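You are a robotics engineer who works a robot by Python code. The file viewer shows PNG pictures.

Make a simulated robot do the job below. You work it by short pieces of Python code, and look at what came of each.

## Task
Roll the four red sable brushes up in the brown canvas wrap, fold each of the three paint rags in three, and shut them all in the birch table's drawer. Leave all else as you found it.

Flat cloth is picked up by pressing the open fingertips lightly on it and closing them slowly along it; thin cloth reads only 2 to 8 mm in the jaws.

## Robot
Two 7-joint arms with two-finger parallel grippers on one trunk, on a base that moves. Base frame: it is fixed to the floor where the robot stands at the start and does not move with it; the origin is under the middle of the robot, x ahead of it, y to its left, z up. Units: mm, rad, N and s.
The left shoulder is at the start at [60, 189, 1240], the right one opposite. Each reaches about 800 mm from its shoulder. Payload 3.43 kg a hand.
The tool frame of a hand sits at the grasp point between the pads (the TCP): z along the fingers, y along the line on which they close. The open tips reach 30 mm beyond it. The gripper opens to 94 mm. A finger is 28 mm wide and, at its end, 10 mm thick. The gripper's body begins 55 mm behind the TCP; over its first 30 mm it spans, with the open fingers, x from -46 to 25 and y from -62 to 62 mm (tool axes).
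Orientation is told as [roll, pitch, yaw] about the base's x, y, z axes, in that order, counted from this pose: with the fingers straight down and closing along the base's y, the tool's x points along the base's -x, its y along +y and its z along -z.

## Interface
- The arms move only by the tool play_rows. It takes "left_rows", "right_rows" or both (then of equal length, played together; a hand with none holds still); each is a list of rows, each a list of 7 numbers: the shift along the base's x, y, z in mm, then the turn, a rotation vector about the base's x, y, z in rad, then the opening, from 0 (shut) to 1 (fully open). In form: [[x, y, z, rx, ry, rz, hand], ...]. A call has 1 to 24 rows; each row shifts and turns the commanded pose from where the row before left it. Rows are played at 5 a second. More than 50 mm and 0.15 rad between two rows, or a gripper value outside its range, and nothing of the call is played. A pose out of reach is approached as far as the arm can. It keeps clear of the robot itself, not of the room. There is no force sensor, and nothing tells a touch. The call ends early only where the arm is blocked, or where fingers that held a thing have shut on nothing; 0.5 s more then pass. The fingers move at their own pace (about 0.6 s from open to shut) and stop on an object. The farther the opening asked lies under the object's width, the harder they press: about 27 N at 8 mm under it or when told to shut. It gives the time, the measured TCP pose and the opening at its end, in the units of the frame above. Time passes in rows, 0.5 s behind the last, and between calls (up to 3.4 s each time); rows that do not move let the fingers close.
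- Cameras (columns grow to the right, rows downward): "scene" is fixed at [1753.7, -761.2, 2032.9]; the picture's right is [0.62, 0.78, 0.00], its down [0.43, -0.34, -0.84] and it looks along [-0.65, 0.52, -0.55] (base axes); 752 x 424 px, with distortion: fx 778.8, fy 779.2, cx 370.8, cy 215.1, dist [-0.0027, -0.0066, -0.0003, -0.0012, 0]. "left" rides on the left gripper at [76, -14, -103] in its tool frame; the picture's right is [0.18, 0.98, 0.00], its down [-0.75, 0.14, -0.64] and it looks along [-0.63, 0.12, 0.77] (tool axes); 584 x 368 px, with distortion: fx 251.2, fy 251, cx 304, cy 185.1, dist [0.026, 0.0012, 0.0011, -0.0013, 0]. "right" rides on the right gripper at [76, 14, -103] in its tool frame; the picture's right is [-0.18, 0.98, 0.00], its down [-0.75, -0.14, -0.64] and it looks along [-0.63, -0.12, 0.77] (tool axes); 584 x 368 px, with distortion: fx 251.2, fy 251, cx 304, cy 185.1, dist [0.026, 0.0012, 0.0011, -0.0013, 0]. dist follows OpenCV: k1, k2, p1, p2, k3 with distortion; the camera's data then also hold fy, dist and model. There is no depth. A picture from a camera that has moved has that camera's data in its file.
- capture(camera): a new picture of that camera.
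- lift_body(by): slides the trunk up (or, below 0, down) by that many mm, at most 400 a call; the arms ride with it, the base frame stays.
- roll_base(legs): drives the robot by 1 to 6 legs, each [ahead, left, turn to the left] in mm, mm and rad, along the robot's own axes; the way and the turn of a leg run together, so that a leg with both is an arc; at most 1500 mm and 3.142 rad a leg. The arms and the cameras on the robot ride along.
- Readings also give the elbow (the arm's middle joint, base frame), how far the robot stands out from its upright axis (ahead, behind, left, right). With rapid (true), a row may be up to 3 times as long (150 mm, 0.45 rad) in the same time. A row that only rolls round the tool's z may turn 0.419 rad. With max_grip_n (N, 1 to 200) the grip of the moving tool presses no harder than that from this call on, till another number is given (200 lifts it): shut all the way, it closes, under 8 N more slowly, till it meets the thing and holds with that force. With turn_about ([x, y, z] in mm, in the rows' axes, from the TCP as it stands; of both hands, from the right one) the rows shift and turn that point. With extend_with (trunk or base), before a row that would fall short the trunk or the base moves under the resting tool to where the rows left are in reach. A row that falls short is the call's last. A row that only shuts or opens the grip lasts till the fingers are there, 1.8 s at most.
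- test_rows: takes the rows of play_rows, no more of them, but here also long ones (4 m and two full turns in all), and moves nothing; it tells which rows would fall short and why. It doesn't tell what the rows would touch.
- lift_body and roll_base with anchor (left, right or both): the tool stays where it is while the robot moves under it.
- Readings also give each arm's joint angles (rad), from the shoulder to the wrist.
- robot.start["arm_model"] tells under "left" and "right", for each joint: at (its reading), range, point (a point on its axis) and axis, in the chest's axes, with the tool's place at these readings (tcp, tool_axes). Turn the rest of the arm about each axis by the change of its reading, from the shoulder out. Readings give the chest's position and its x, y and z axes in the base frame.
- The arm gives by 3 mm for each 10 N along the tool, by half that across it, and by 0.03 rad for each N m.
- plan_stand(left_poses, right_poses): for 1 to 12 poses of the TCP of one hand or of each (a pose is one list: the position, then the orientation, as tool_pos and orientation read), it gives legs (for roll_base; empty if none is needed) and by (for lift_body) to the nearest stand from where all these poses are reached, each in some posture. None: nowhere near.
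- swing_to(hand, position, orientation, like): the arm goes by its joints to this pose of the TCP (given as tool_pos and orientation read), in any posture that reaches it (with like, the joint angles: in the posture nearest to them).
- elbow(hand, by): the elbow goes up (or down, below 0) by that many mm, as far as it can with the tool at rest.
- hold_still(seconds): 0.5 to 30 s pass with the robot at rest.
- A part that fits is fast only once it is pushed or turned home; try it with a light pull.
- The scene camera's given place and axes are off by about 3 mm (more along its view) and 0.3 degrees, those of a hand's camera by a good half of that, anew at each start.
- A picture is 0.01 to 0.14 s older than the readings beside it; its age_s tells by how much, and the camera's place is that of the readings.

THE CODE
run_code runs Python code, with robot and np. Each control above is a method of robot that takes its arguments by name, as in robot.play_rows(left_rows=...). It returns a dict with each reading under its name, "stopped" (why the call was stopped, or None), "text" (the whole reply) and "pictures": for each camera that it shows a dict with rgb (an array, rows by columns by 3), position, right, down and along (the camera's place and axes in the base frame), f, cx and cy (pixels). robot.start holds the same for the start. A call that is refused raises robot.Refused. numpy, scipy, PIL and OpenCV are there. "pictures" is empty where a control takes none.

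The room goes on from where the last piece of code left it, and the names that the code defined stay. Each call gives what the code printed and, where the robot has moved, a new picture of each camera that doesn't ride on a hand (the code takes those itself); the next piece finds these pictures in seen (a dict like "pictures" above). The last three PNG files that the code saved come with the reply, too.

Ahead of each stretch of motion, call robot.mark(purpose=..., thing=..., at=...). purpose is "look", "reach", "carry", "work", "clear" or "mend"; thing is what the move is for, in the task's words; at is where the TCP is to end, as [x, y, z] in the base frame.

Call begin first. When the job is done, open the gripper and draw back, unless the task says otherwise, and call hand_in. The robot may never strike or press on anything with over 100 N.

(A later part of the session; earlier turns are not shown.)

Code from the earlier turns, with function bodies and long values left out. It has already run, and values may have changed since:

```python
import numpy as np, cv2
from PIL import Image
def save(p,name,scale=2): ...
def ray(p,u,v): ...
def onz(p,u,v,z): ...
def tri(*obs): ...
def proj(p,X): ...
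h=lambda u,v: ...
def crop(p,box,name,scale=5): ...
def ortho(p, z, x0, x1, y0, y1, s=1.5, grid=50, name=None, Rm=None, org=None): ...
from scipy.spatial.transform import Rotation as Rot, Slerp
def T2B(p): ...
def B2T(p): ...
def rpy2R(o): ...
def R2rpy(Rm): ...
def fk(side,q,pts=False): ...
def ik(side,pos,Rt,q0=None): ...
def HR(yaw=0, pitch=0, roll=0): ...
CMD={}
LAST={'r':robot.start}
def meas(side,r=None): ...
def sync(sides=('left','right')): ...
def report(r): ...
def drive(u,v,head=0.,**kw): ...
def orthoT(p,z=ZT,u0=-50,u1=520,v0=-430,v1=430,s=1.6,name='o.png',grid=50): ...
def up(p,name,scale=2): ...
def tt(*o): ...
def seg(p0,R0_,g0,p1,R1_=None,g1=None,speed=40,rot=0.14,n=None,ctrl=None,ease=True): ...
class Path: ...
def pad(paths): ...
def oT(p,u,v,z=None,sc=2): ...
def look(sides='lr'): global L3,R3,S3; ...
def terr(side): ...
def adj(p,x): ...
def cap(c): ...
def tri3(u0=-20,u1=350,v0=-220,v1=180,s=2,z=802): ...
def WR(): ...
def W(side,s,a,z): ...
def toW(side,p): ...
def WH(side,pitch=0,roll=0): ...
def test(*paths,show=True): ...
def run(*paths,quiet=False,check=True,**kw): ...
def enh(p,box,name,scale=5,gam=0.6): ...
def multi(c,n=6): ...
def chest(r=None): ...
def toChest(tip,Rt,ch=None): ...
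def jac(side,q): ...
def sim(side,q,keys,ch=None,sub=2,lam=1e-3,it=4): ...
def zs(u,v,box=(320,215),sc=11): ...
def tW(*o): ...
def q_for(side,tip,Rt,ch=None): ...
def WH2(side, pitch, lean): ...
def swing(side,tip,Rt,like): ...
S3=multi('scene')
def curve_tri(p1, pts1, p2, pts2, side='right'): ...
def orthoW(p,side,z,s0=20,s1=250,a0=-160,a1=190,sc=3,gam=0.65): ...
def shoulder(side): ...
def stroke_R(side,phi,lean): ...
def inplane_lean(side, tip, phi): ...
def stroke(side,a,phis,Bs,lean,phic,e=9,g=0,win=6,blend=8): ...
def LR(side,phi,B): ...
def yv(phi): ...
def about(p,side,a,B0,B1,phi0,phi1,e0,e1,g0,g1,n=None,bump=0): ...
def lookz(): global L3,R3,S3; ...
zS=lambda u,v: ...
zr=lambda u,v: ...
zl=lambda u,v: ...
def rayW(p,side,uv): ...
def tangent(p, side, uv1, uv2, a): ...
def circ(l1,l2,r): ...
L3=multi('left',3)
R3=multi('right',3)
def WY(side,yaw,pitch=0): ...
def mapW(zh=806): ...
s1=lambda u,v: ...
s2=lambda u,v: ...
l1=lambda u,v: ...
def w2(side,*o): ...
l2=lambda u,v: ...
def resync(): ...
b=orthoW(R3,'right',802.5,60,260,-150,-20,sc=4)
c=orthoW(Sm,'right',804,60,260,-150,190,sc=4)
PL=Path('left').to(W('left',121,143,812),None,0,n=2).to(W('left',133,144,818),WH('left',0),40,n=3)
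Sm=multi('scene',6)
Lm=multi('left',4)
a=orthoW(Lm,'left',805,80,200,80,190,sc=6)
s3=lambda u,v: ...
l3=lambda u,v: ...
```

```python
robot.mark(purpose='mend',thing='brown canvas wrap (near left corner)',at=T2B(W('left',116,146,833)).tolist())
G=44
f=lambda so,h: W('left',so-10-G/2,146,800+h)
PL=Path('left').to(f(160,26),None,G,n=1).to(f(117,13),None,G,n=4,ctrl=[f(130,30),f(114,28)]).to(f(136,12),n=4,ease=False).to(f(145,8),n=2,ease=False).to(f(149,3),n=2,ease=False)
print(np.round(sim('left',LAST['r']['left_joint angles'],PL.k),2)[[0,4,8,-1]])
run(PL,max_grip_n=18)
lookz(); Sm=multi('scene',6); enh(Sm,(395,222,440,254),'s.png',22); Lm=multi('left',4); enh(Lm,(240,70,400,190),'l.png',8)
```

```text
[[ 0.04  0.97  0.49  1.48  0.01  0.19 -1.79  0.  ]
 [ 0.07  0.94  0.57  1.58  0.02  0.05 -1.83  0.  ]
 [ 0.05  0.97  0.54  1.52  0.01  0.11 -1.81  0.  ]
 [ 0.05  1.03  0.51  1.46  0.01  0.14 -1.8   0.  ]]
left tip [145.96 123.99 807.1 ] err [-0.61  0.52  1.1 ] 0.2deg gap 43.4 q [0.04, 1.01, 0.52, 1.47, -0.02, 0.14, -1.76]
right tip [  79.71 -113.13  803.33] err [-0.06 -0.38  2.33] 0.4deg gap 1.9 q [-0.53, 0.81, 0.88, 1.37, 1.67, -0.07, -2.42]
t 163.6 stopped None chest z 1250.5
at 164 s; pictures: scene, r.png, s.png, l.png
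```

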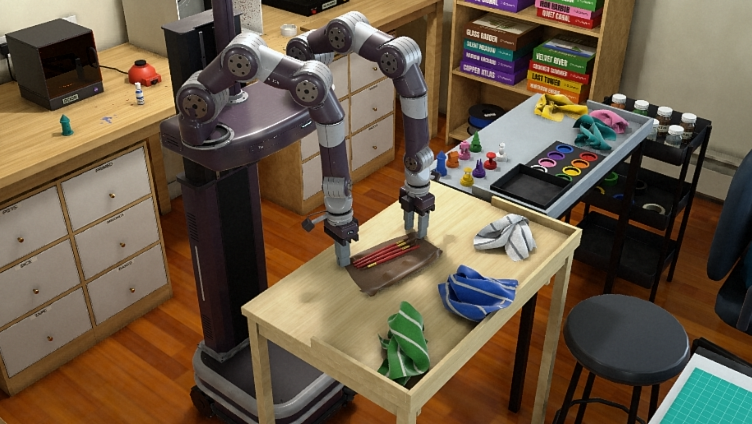

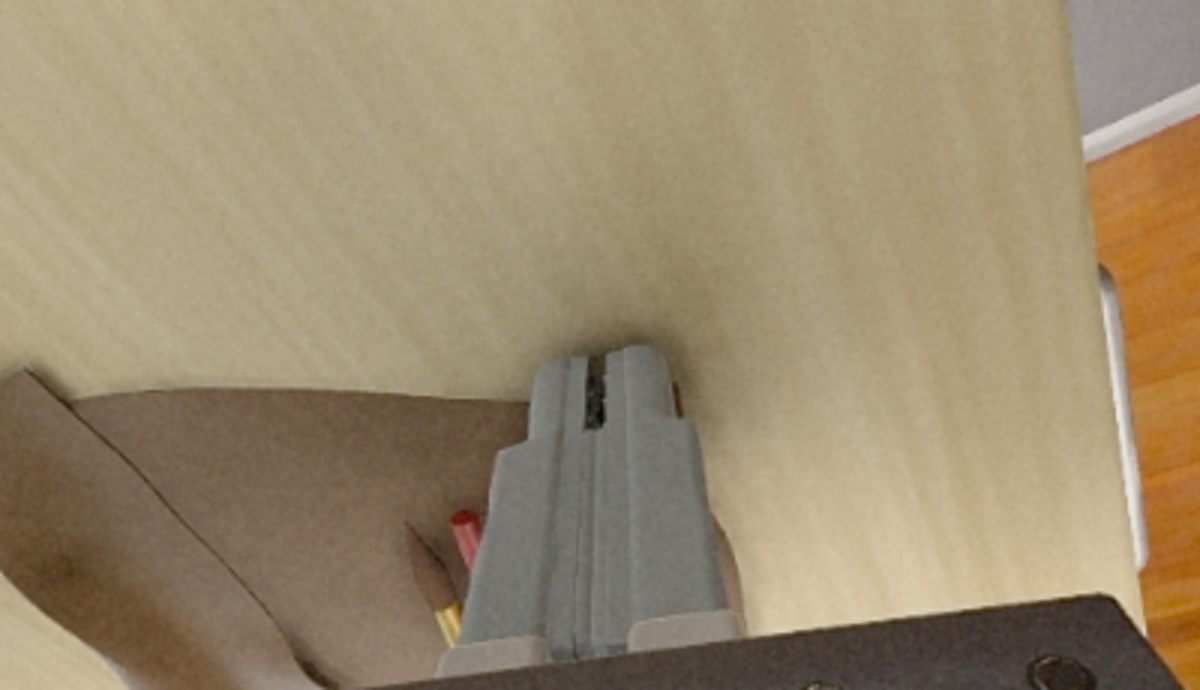

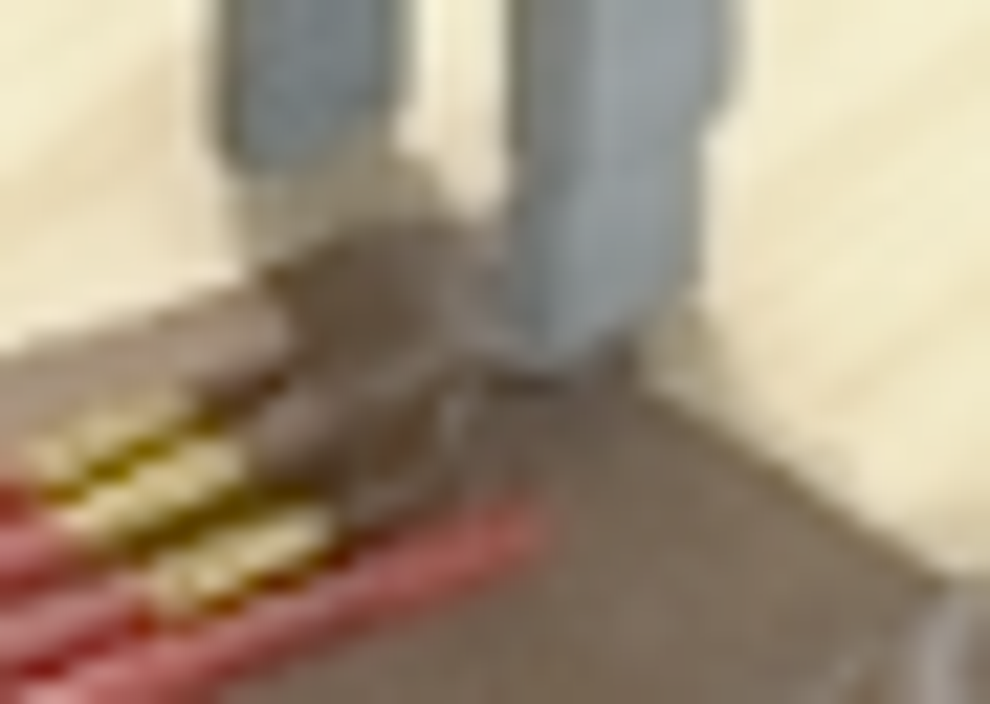

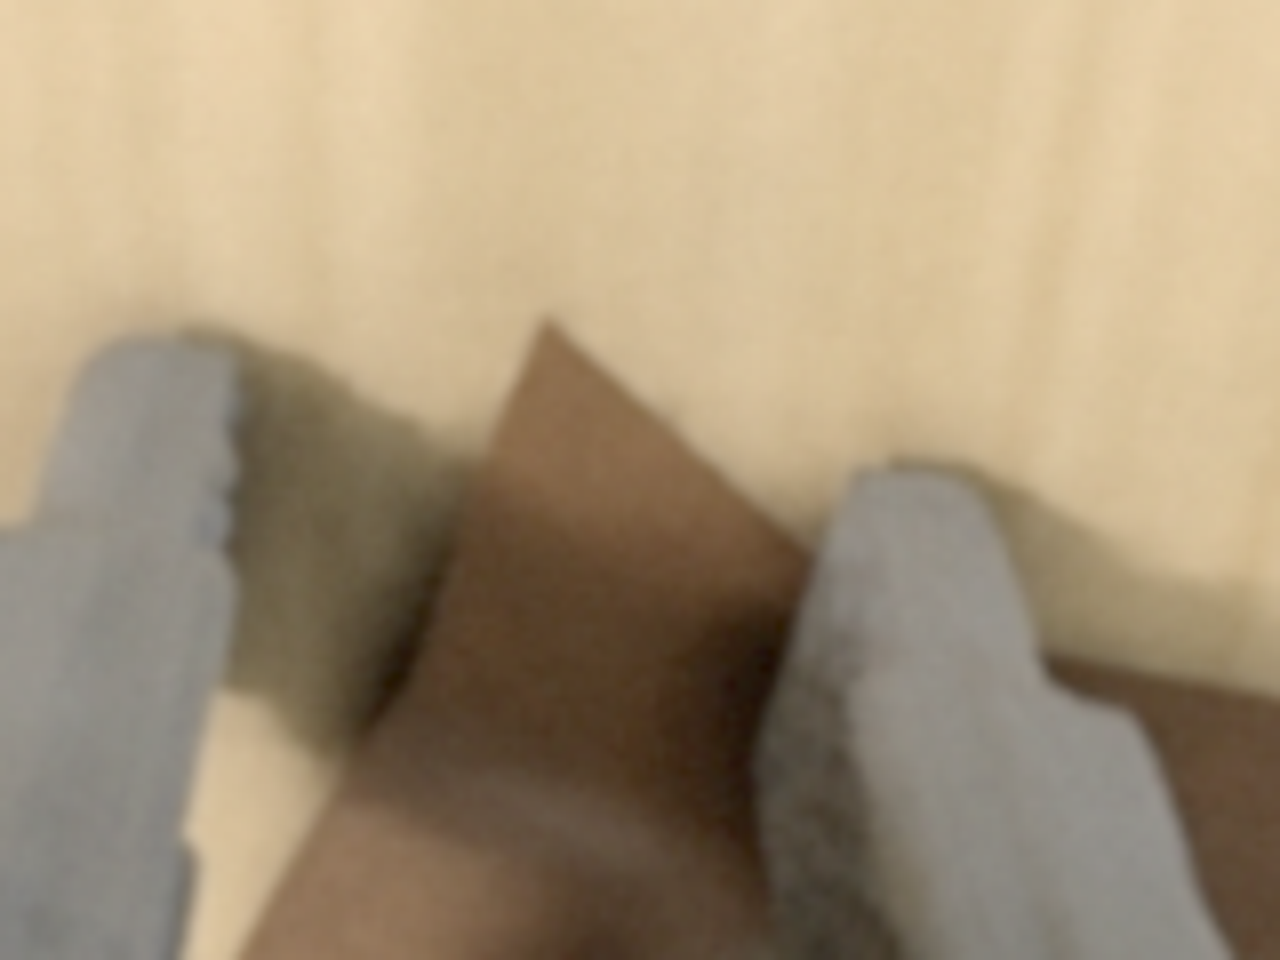

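```python
res=curve_tri(Sm,[s3(120,325),s3(250,280),s3(310,245),s3(360,225),s3(440,220),s3(490,230)],Lm,[l3(*p) for p in [(150,1150),(240,960),(350,770),(410,680),(450,560),(480,460),(548,318)]],'left')
for r_ in res: print(r_)
print(toW('left',B2T(onz(Lm,*l3(548,318),804.5))),toW('left',B2T(onz(Lm,*l3(548,318),808.5))))
enh(Lm,(220,90,400,230),'l.png',7); enh(Sm,(340,215,460,295),'s.png',11)
```

```text
(array([ 99.93, 100.97, 801.71]), 0.0, 27)
(array([104.92, 118.76, 803.12]), 0.0, 49)
(array([106.88, 127.21, 805.71]), 0.1, 58)
(array([108.99, 134.05, 806.72]), 0.0, 77)
(array([111.73, 145.52, 803.75]), 0.0, 115)
(array([113.02, 153.27, 799.37]), 0.0, 149)
[115.62 165.87 801.5 ] [115.24 167.53 805.5 ]
at 164 s; pictures: l.png, s.png
```

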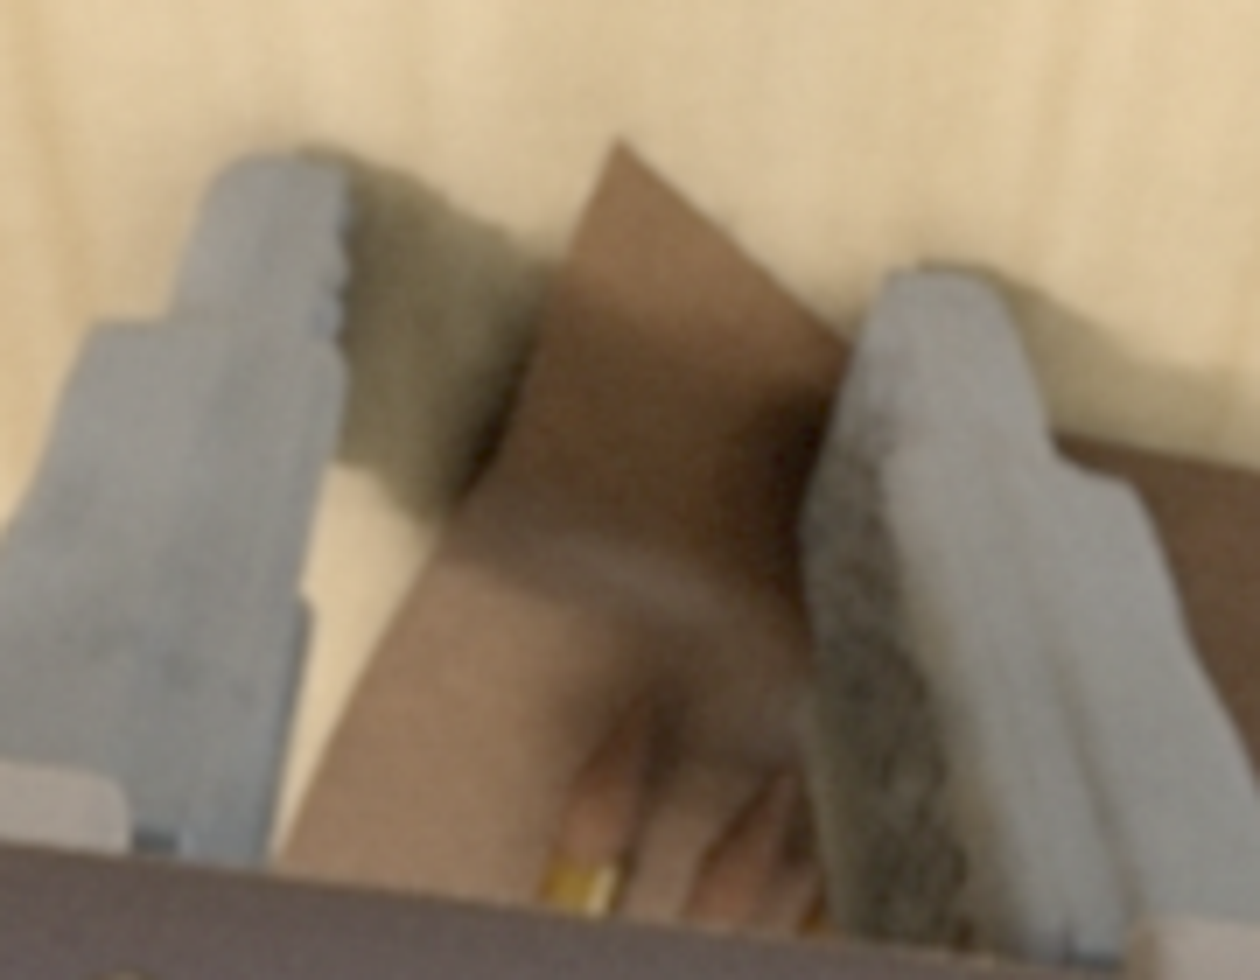

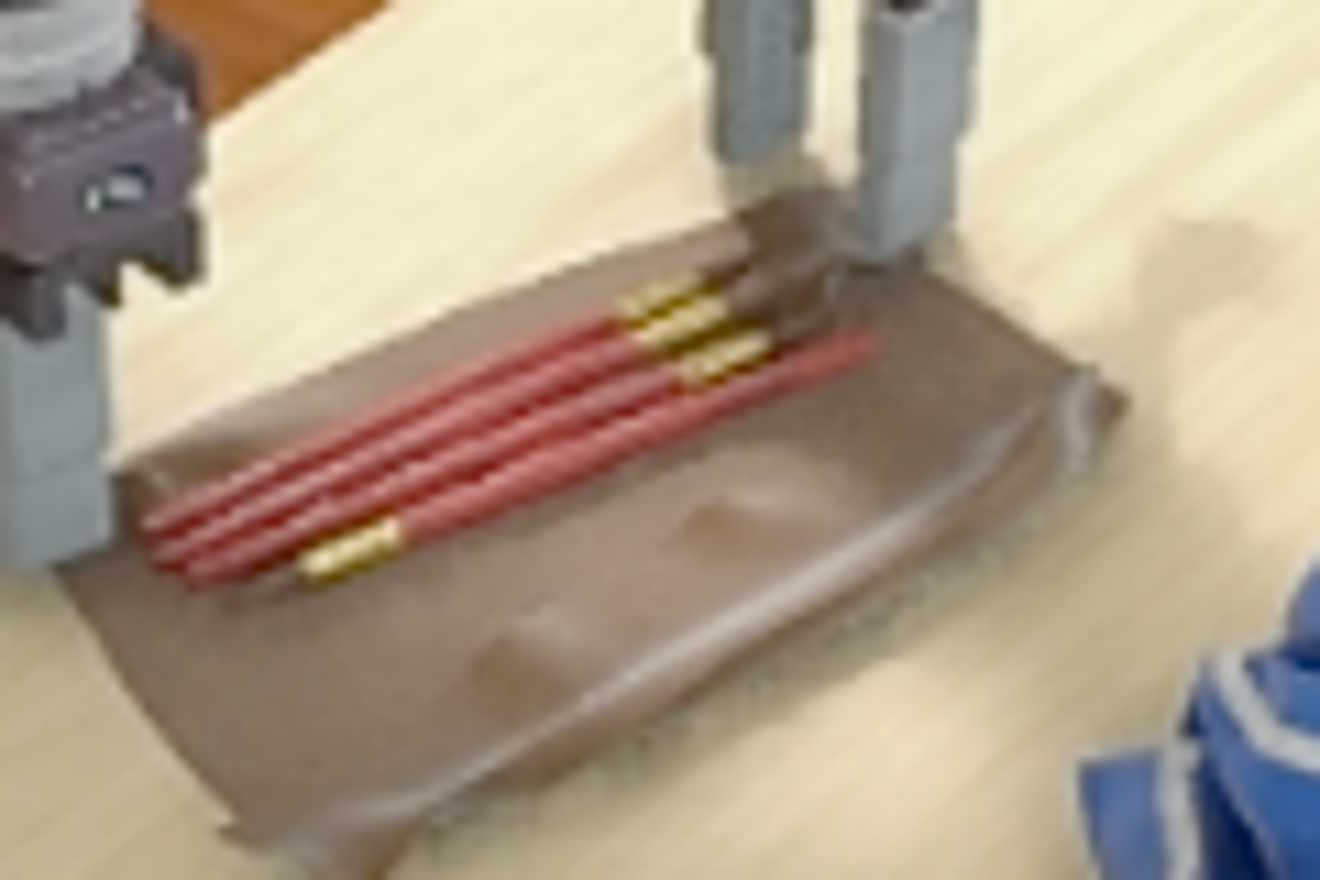

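```python
robot.mark(purpose='reach',thing='brown canvas wrap (near left corner)',at=T2B(W('left',139,142,831)).tolist())
RL=Rot.from_euler('y',-3.5,degrees=True).as_matrix()@WH('left')
PL=Path('left').to(W('left',122,142,802),RL,34,n=2).to(W('left',123,142,799.3),None,31,n=2).wait(1)
r=run(PL,max_grip_n=18)
lookz(); enh(L3,(220,90,400,230),'l.png',7); enh(S3,(395,222,440,254),'s.png',22)
```

```text
left tip [151.48 118.74 804.06] err [-0.3   0.26  1.76] 0.2deg gap 32.6 q [0.03, 1.0, 0.55, 1.48, 0.05, 0.05, -1.83]
right tip [  79.71 -113.13  803.33] err [-0.06 -0.38  2.33] 0.4deg gap 1.9 q [-0.53, 0.81, 0.88, 1.37, 1.67, -0.07, -2.42]
t 164.6 stopped None chest z 1250.6
at 165 s; pictures: scene, r.png, l.png, s.png
```

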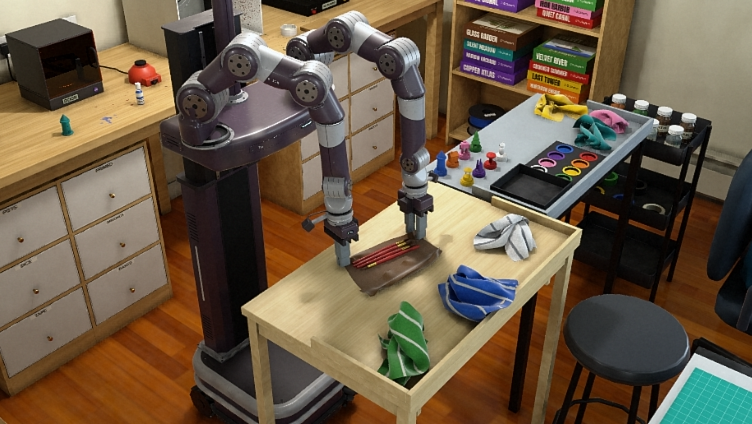

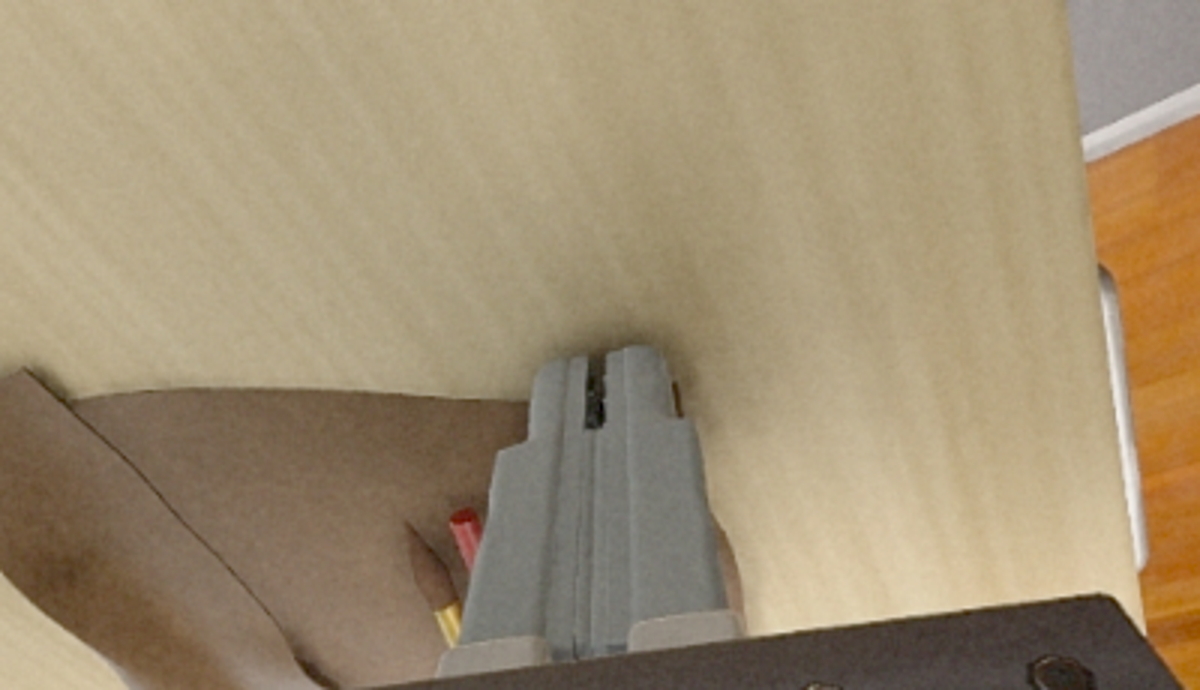

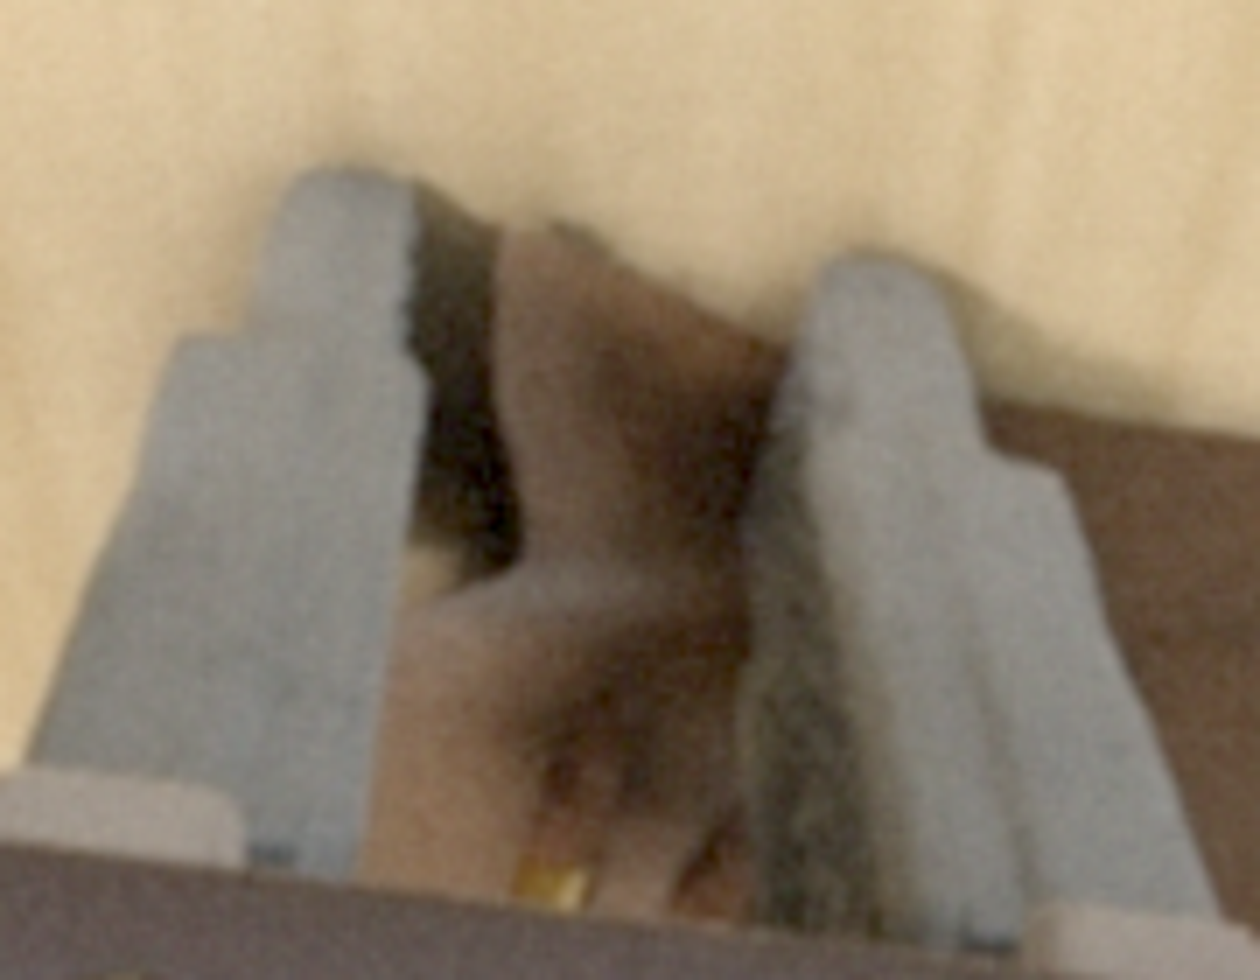

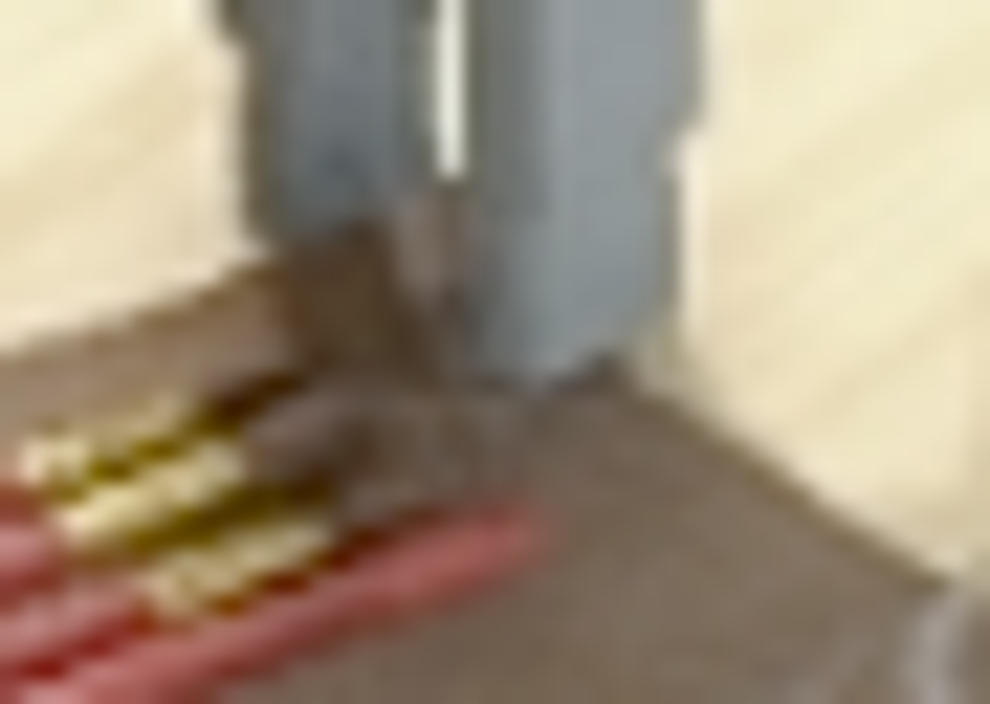

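```python
PL=Path('left').to(W('left',137.5,142,800.0),WH('left',0),0,n=7,ease=False).wait(1)
r=run(PL,max_grip_n=18)
lookz()
```

```text
left tip [165.46 115.69 804.6 ] err [-0.61 -0.27  1.6 ] 0.3deg gap 1.9 q [0.02, 1.06, 0.47, 1.41, -0.01, 0.19, -1.76]
right tip [  79.71 -113.13  803.33] err [-0.06 -0.38  2.33] 0.4deg gap 1.9 q [-0.53, 0.81, 0.88, 1.37, 1.67, -0.07, -2.42]
t 166.8 stopped None chest z 1250.5
at 167 s; pictures: scene, s.png, r.png, l.png
```

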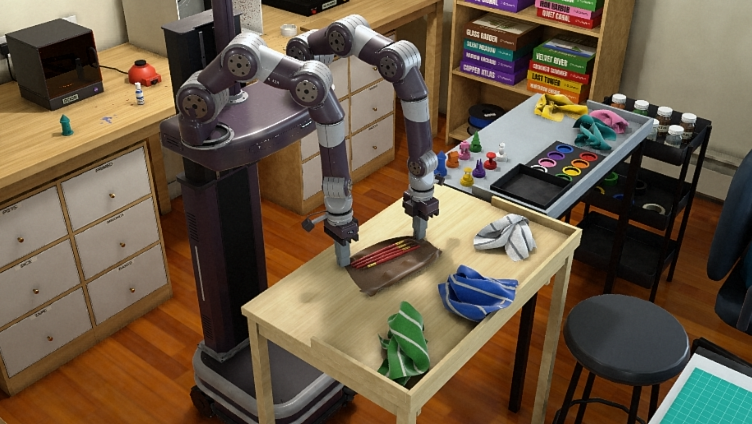

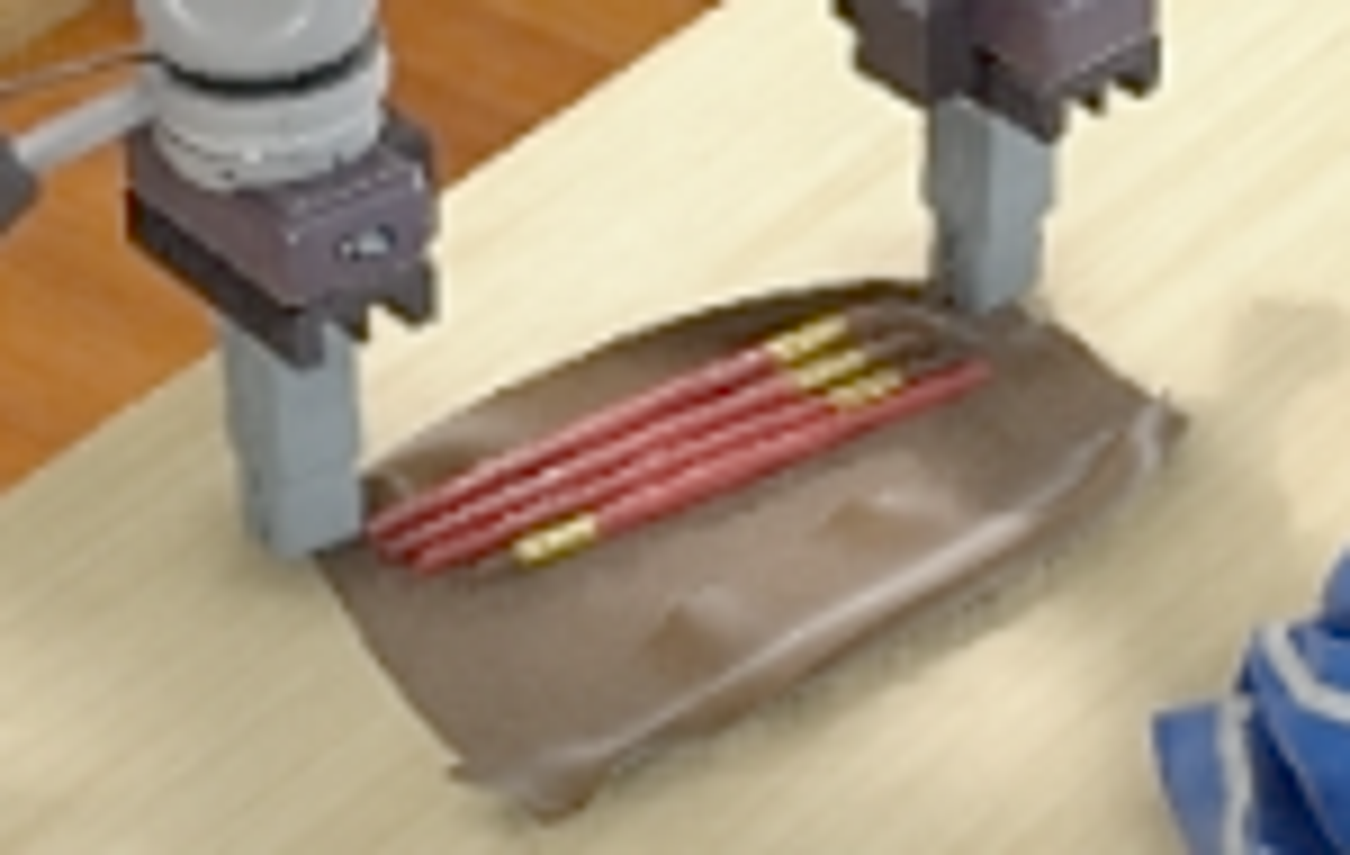

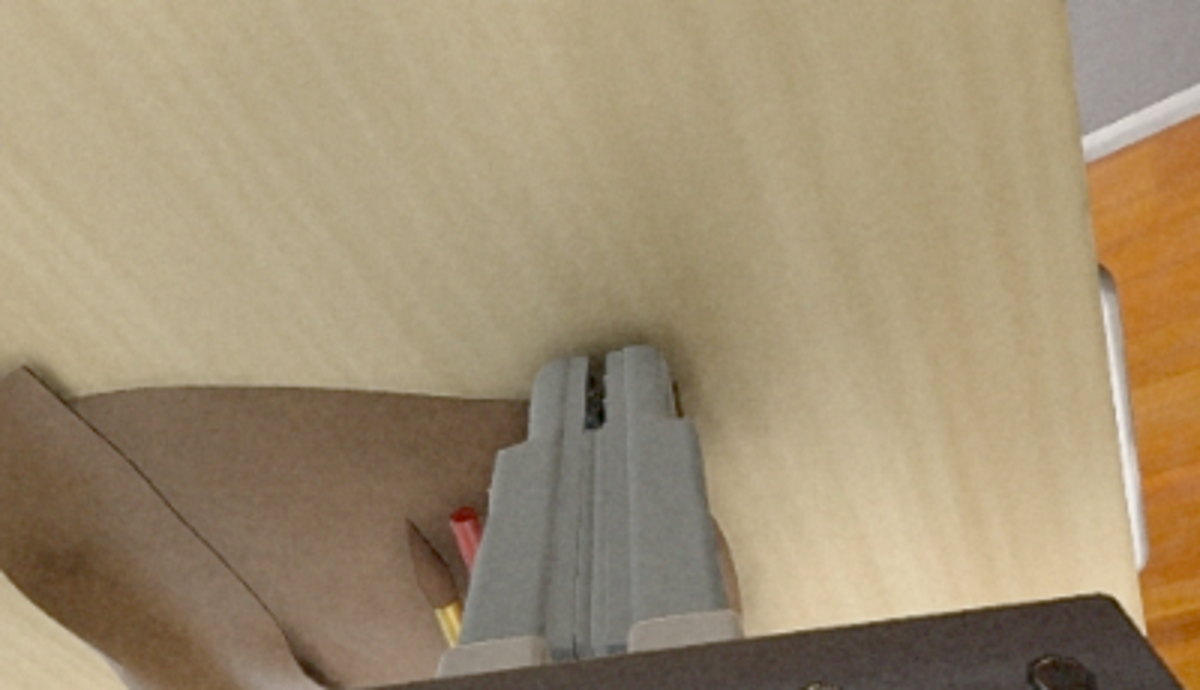

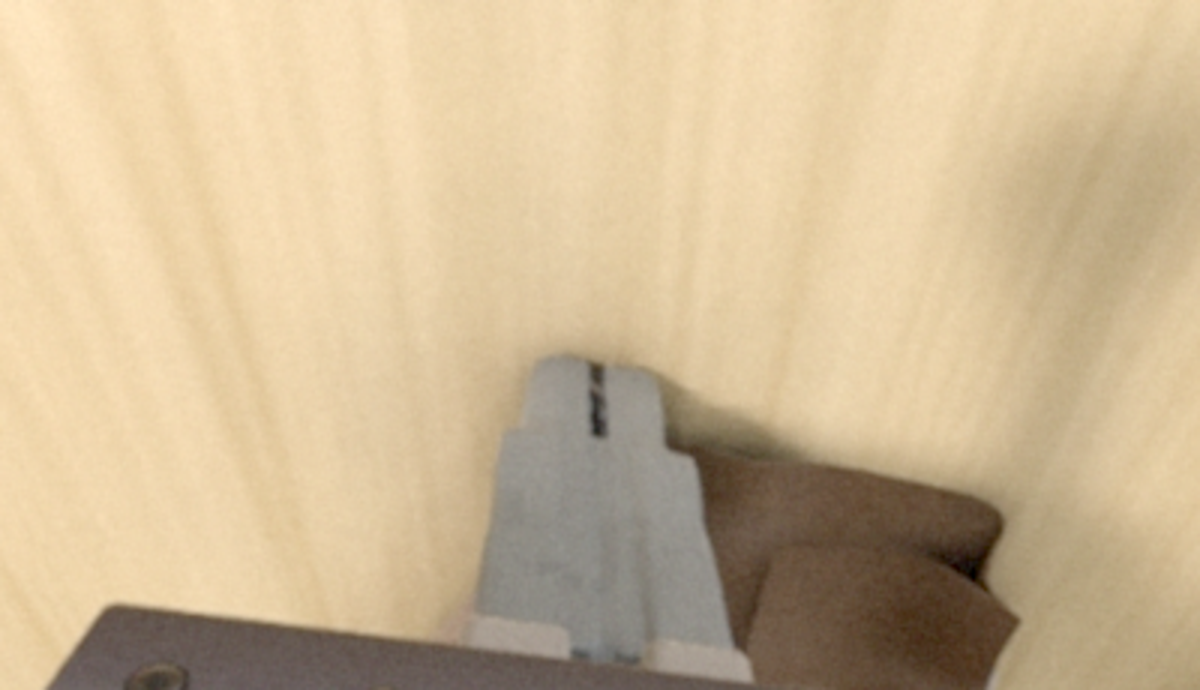

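```python
PL=Path('left').to(W('left',139,146,812),n=3,ease=False).to(W('left',141,149,826),n=4)
PR=Path('right').to(W('right',112,-97,810),n=3,ease=False).to(W('right',120,-97,816),WY('right',0,2),n=4)
o=sim('right',LAST['r']['right_joint angles'],PR.k); print(np.round(o,2))
print(np.linalg.norm(CMD['left'][0]-CMD['right'][0]),np.linalg.norm(PL.cur[0]-PR.cur[0]))
```

```text
[[-0.52  0.87  0.77  1.43  1.69 -0.06 -2.45  0.  ]
 [-0.51  0.89  0.72  1.46  1.69 -0.06 -2.46  0.  ]
 [-0.5   0.91  0.67  1.49  1.7  -0.06 -2.48  0.  ]
 [-0.48  1.02  0.46  1.62  1.72 -0.04 -2.54  0.  ]
 [-0.47  1.2   0.1   1.82  1.76 -0.02 -2.63  0.  ]
 [-0.47  1.35 -0.18  1.97  1.79 -0.   -2.68 11.5 ]
 [-0.46  1.36 -0.18  1.97 -0.47  0.01 -0.46 17.62]]
244.46233063230602 248.842884114117
at 167 s; pictures: none, as the robot has not moved
```

```python
q0=LAST['r']['right_joint angles']
best=[]
for tilt in [-5,-7,-10]:
  for az in [15,25,35,45,55,70]:
    ax=Rot.from_euler('z',az,degrees=True).as_matrix()@np.array([0,1.,0])
    R1=Rot.from_rotvec(np.radians(tilt)*ax).as_matrix()@WY('right',-5)
    P=Path('right').to(W('right',102,-97,808),R1,n=3,ease=False).to(W('right',120,-97,816),WY('right',0,0),n=5,ease=False)
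    o=sim('right',q0,P.k); dq=np.abs(np.diff(np.vstack([q0,o[:,:7]]),axis=0)).max()
    best.append((dq,tilt,az,o[-1].round(2),o[:,7].max()))
for b in sorted(best,key=lambda x:x[0])[:8]: print(b)
```

```text
(np.float64(0.3591803265683605), -7, 15, array([-0.46,  1.32, -0.12,  1.94,  1.6 , -0.  , -2.54,  9.58]), np.float64(9.579331335831032))
(np.float64(0.3777245688097092), -5, 15, array([-0.45,  1.27, -0.05,  1.92,  1.71, -0.  , -2.66,  9.18]), np.float64(9.1779033584476))
(np.float64(0.37782304307504094), -5, 25, array([-0.45,  1.33, -0.16,  1.97,  1.63, -0.  , -2.58, 10.33]), np.float64(10.326927348242233))
(np.float64(0.38083543953294163), -5, 35, array([-0.45,  1.43, -0.37,  2.08,  1.53, -0.  , -2.48, 11.17]), np.float64(11.168779145125514))
(np.float64(0.4011426558389348), -7, 25, array([-0.45,  1.31, -0.12,  1.94,  1.94, -0.  , -2.89,  8.6 ]), np.float64(8.604353398569891))
(np.float64(0.44943272143184987), -10, 25, array([-0.45,  1.33, -0.15,  1.95,  1.52, -0.  , -2.47,  8.91]), np.float64(8.914128846917741))
(np.float64(0.4581897357354672), -10, 15, array([-0.46,  1.34, -0.16,  1.96,  1.59, -0.  , -2.53,  9.73]), np.float64(9.726108270156741))
(np.float64(0.6278903556432627), -10, 70, array([-0.45,  1.34, -0.19,  1.96,  0.74,  0.02, -1.69,  4.52]), np.float64(4.523456011166569))
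at 167 s; pictures: none, as the robot has not moved
```

```python
robot.mark(purpose='work',thing='brown canvas wrap (raise the near edge)',at=T2B(W('left',141,149,856)).tolist())
PL=Path('left').to(W('left',141,149,826),n=6)
PR=Path('right').to(W('right',104,-97,805),n=6)
run(PL,PR,max_grip_n=18,quiet=True); print(LAST['r']['left_finger_gap'],LAST['r']['right_finger_gap'])
lookz()
```

```text
1.9 1.9
at 168 s; pictures: scene, s.png, r.png, l.png
```

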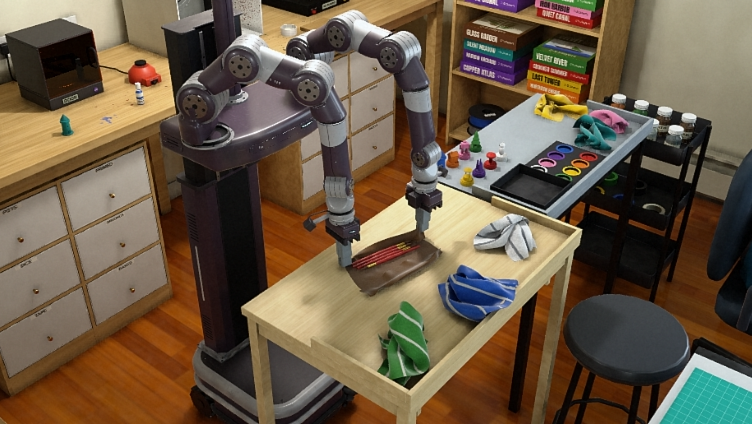

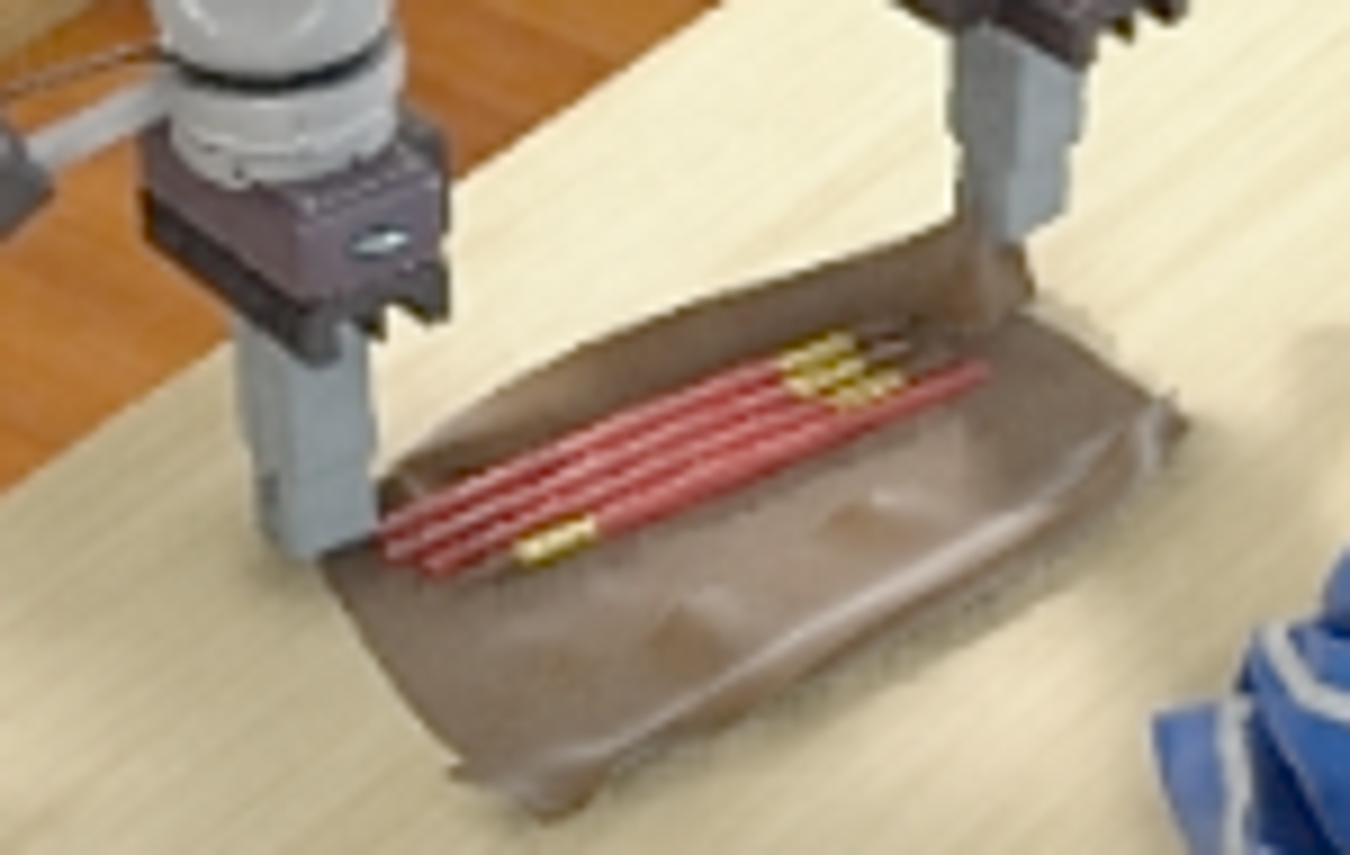

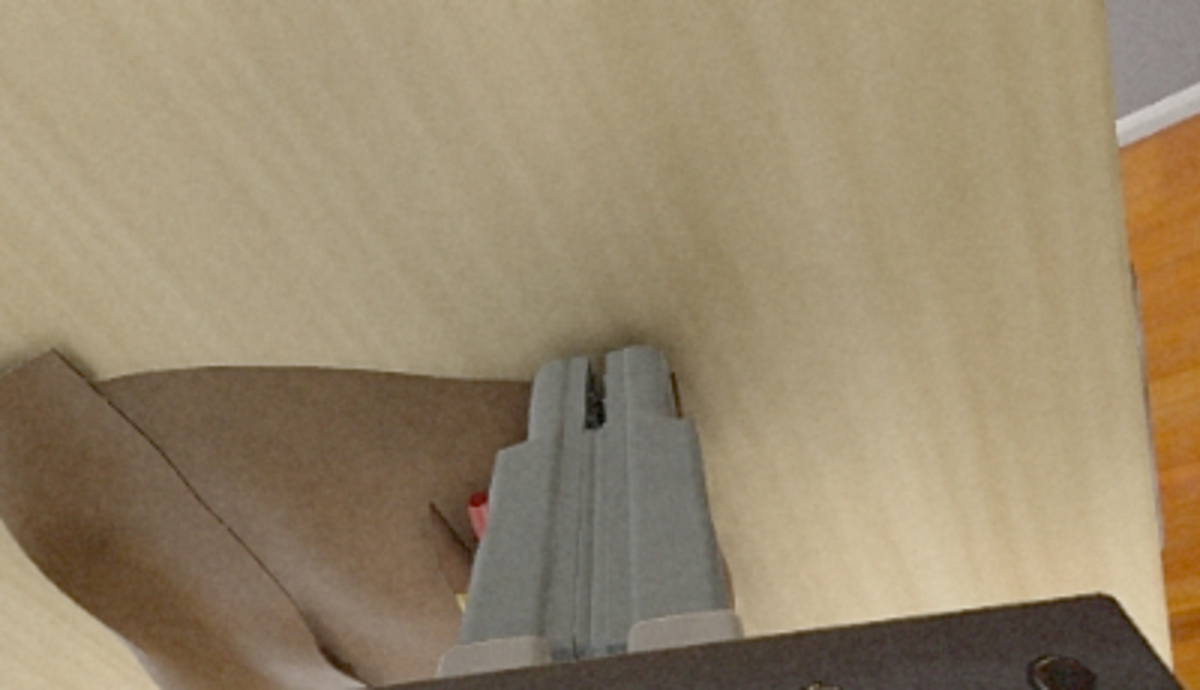

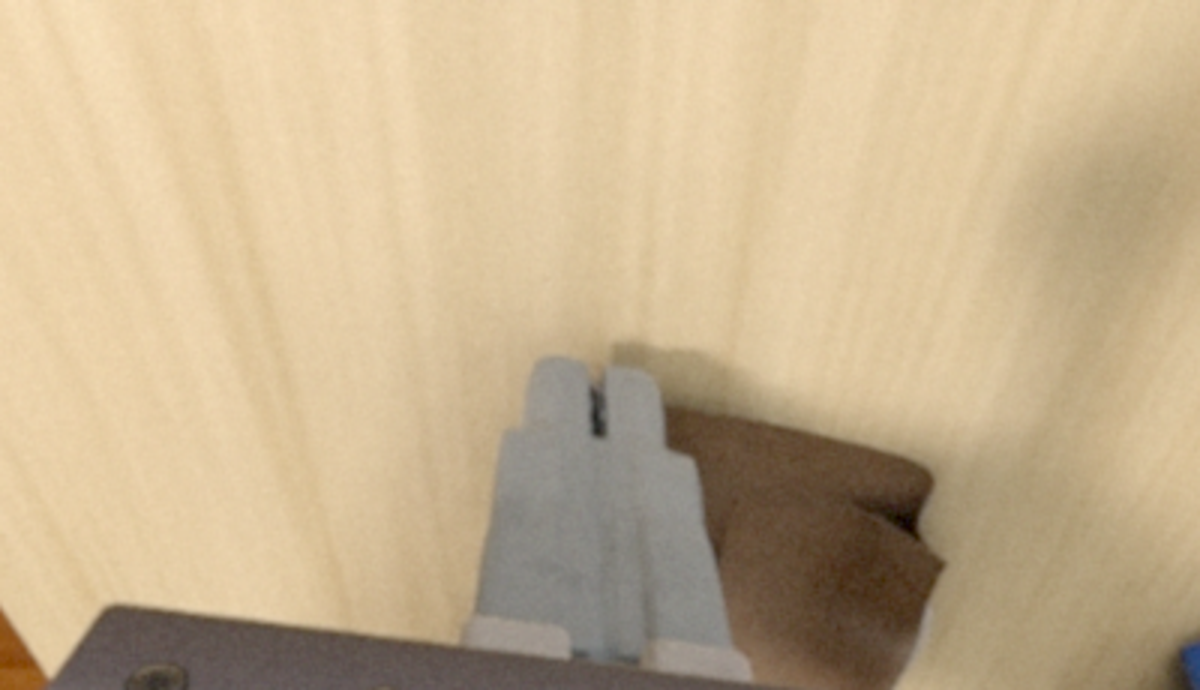

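```python
tip=W('right',104,-45,862)
robot.mark(purpose='reach',thing='brown canvas wrap (standing near edge)',at=T2B(tip+[0,0,30]).tolist())
PR=Path('right').grip(12,1).to(W('right',103,-99,835),None,20,n=3).to(W('right',103,-90,862),None,34,n=2)
run(PR,max_grip_n=18,quiet=True)
q,e=q_for('right',tip,WH('right')); print(q.round(2),e)
q=np.array([-0.55,1.02,0.16,1.86,0,0.1,-0.85])
swing('right',tip,WH('right'),q)
lookz()
```

```text
[-0.58  0.86  0.51  1.54 -0.01  0.23 -0.81] 0.0015873731677317209
left tip [170.31 122.2  829.7 ] err [-0.43 -0.05  0.7 ] 0.2deg gap 1.9 q [0.04, 0.99, 0.47, 1.45, -0.01, 0.23, -1.77]
right tip [ 94.55 -61.65 862.4 ] err [-0.06  0.72  0.4 ] 0.2deg gap 34.1 q [-0.58, 1.09, 0.04, 1.85, -0.02, 0.16, -0.79]
t 172.7 stopped None chest z 1250.4
at 173 s; pictures: scene, s.png, r.png, l.png
```

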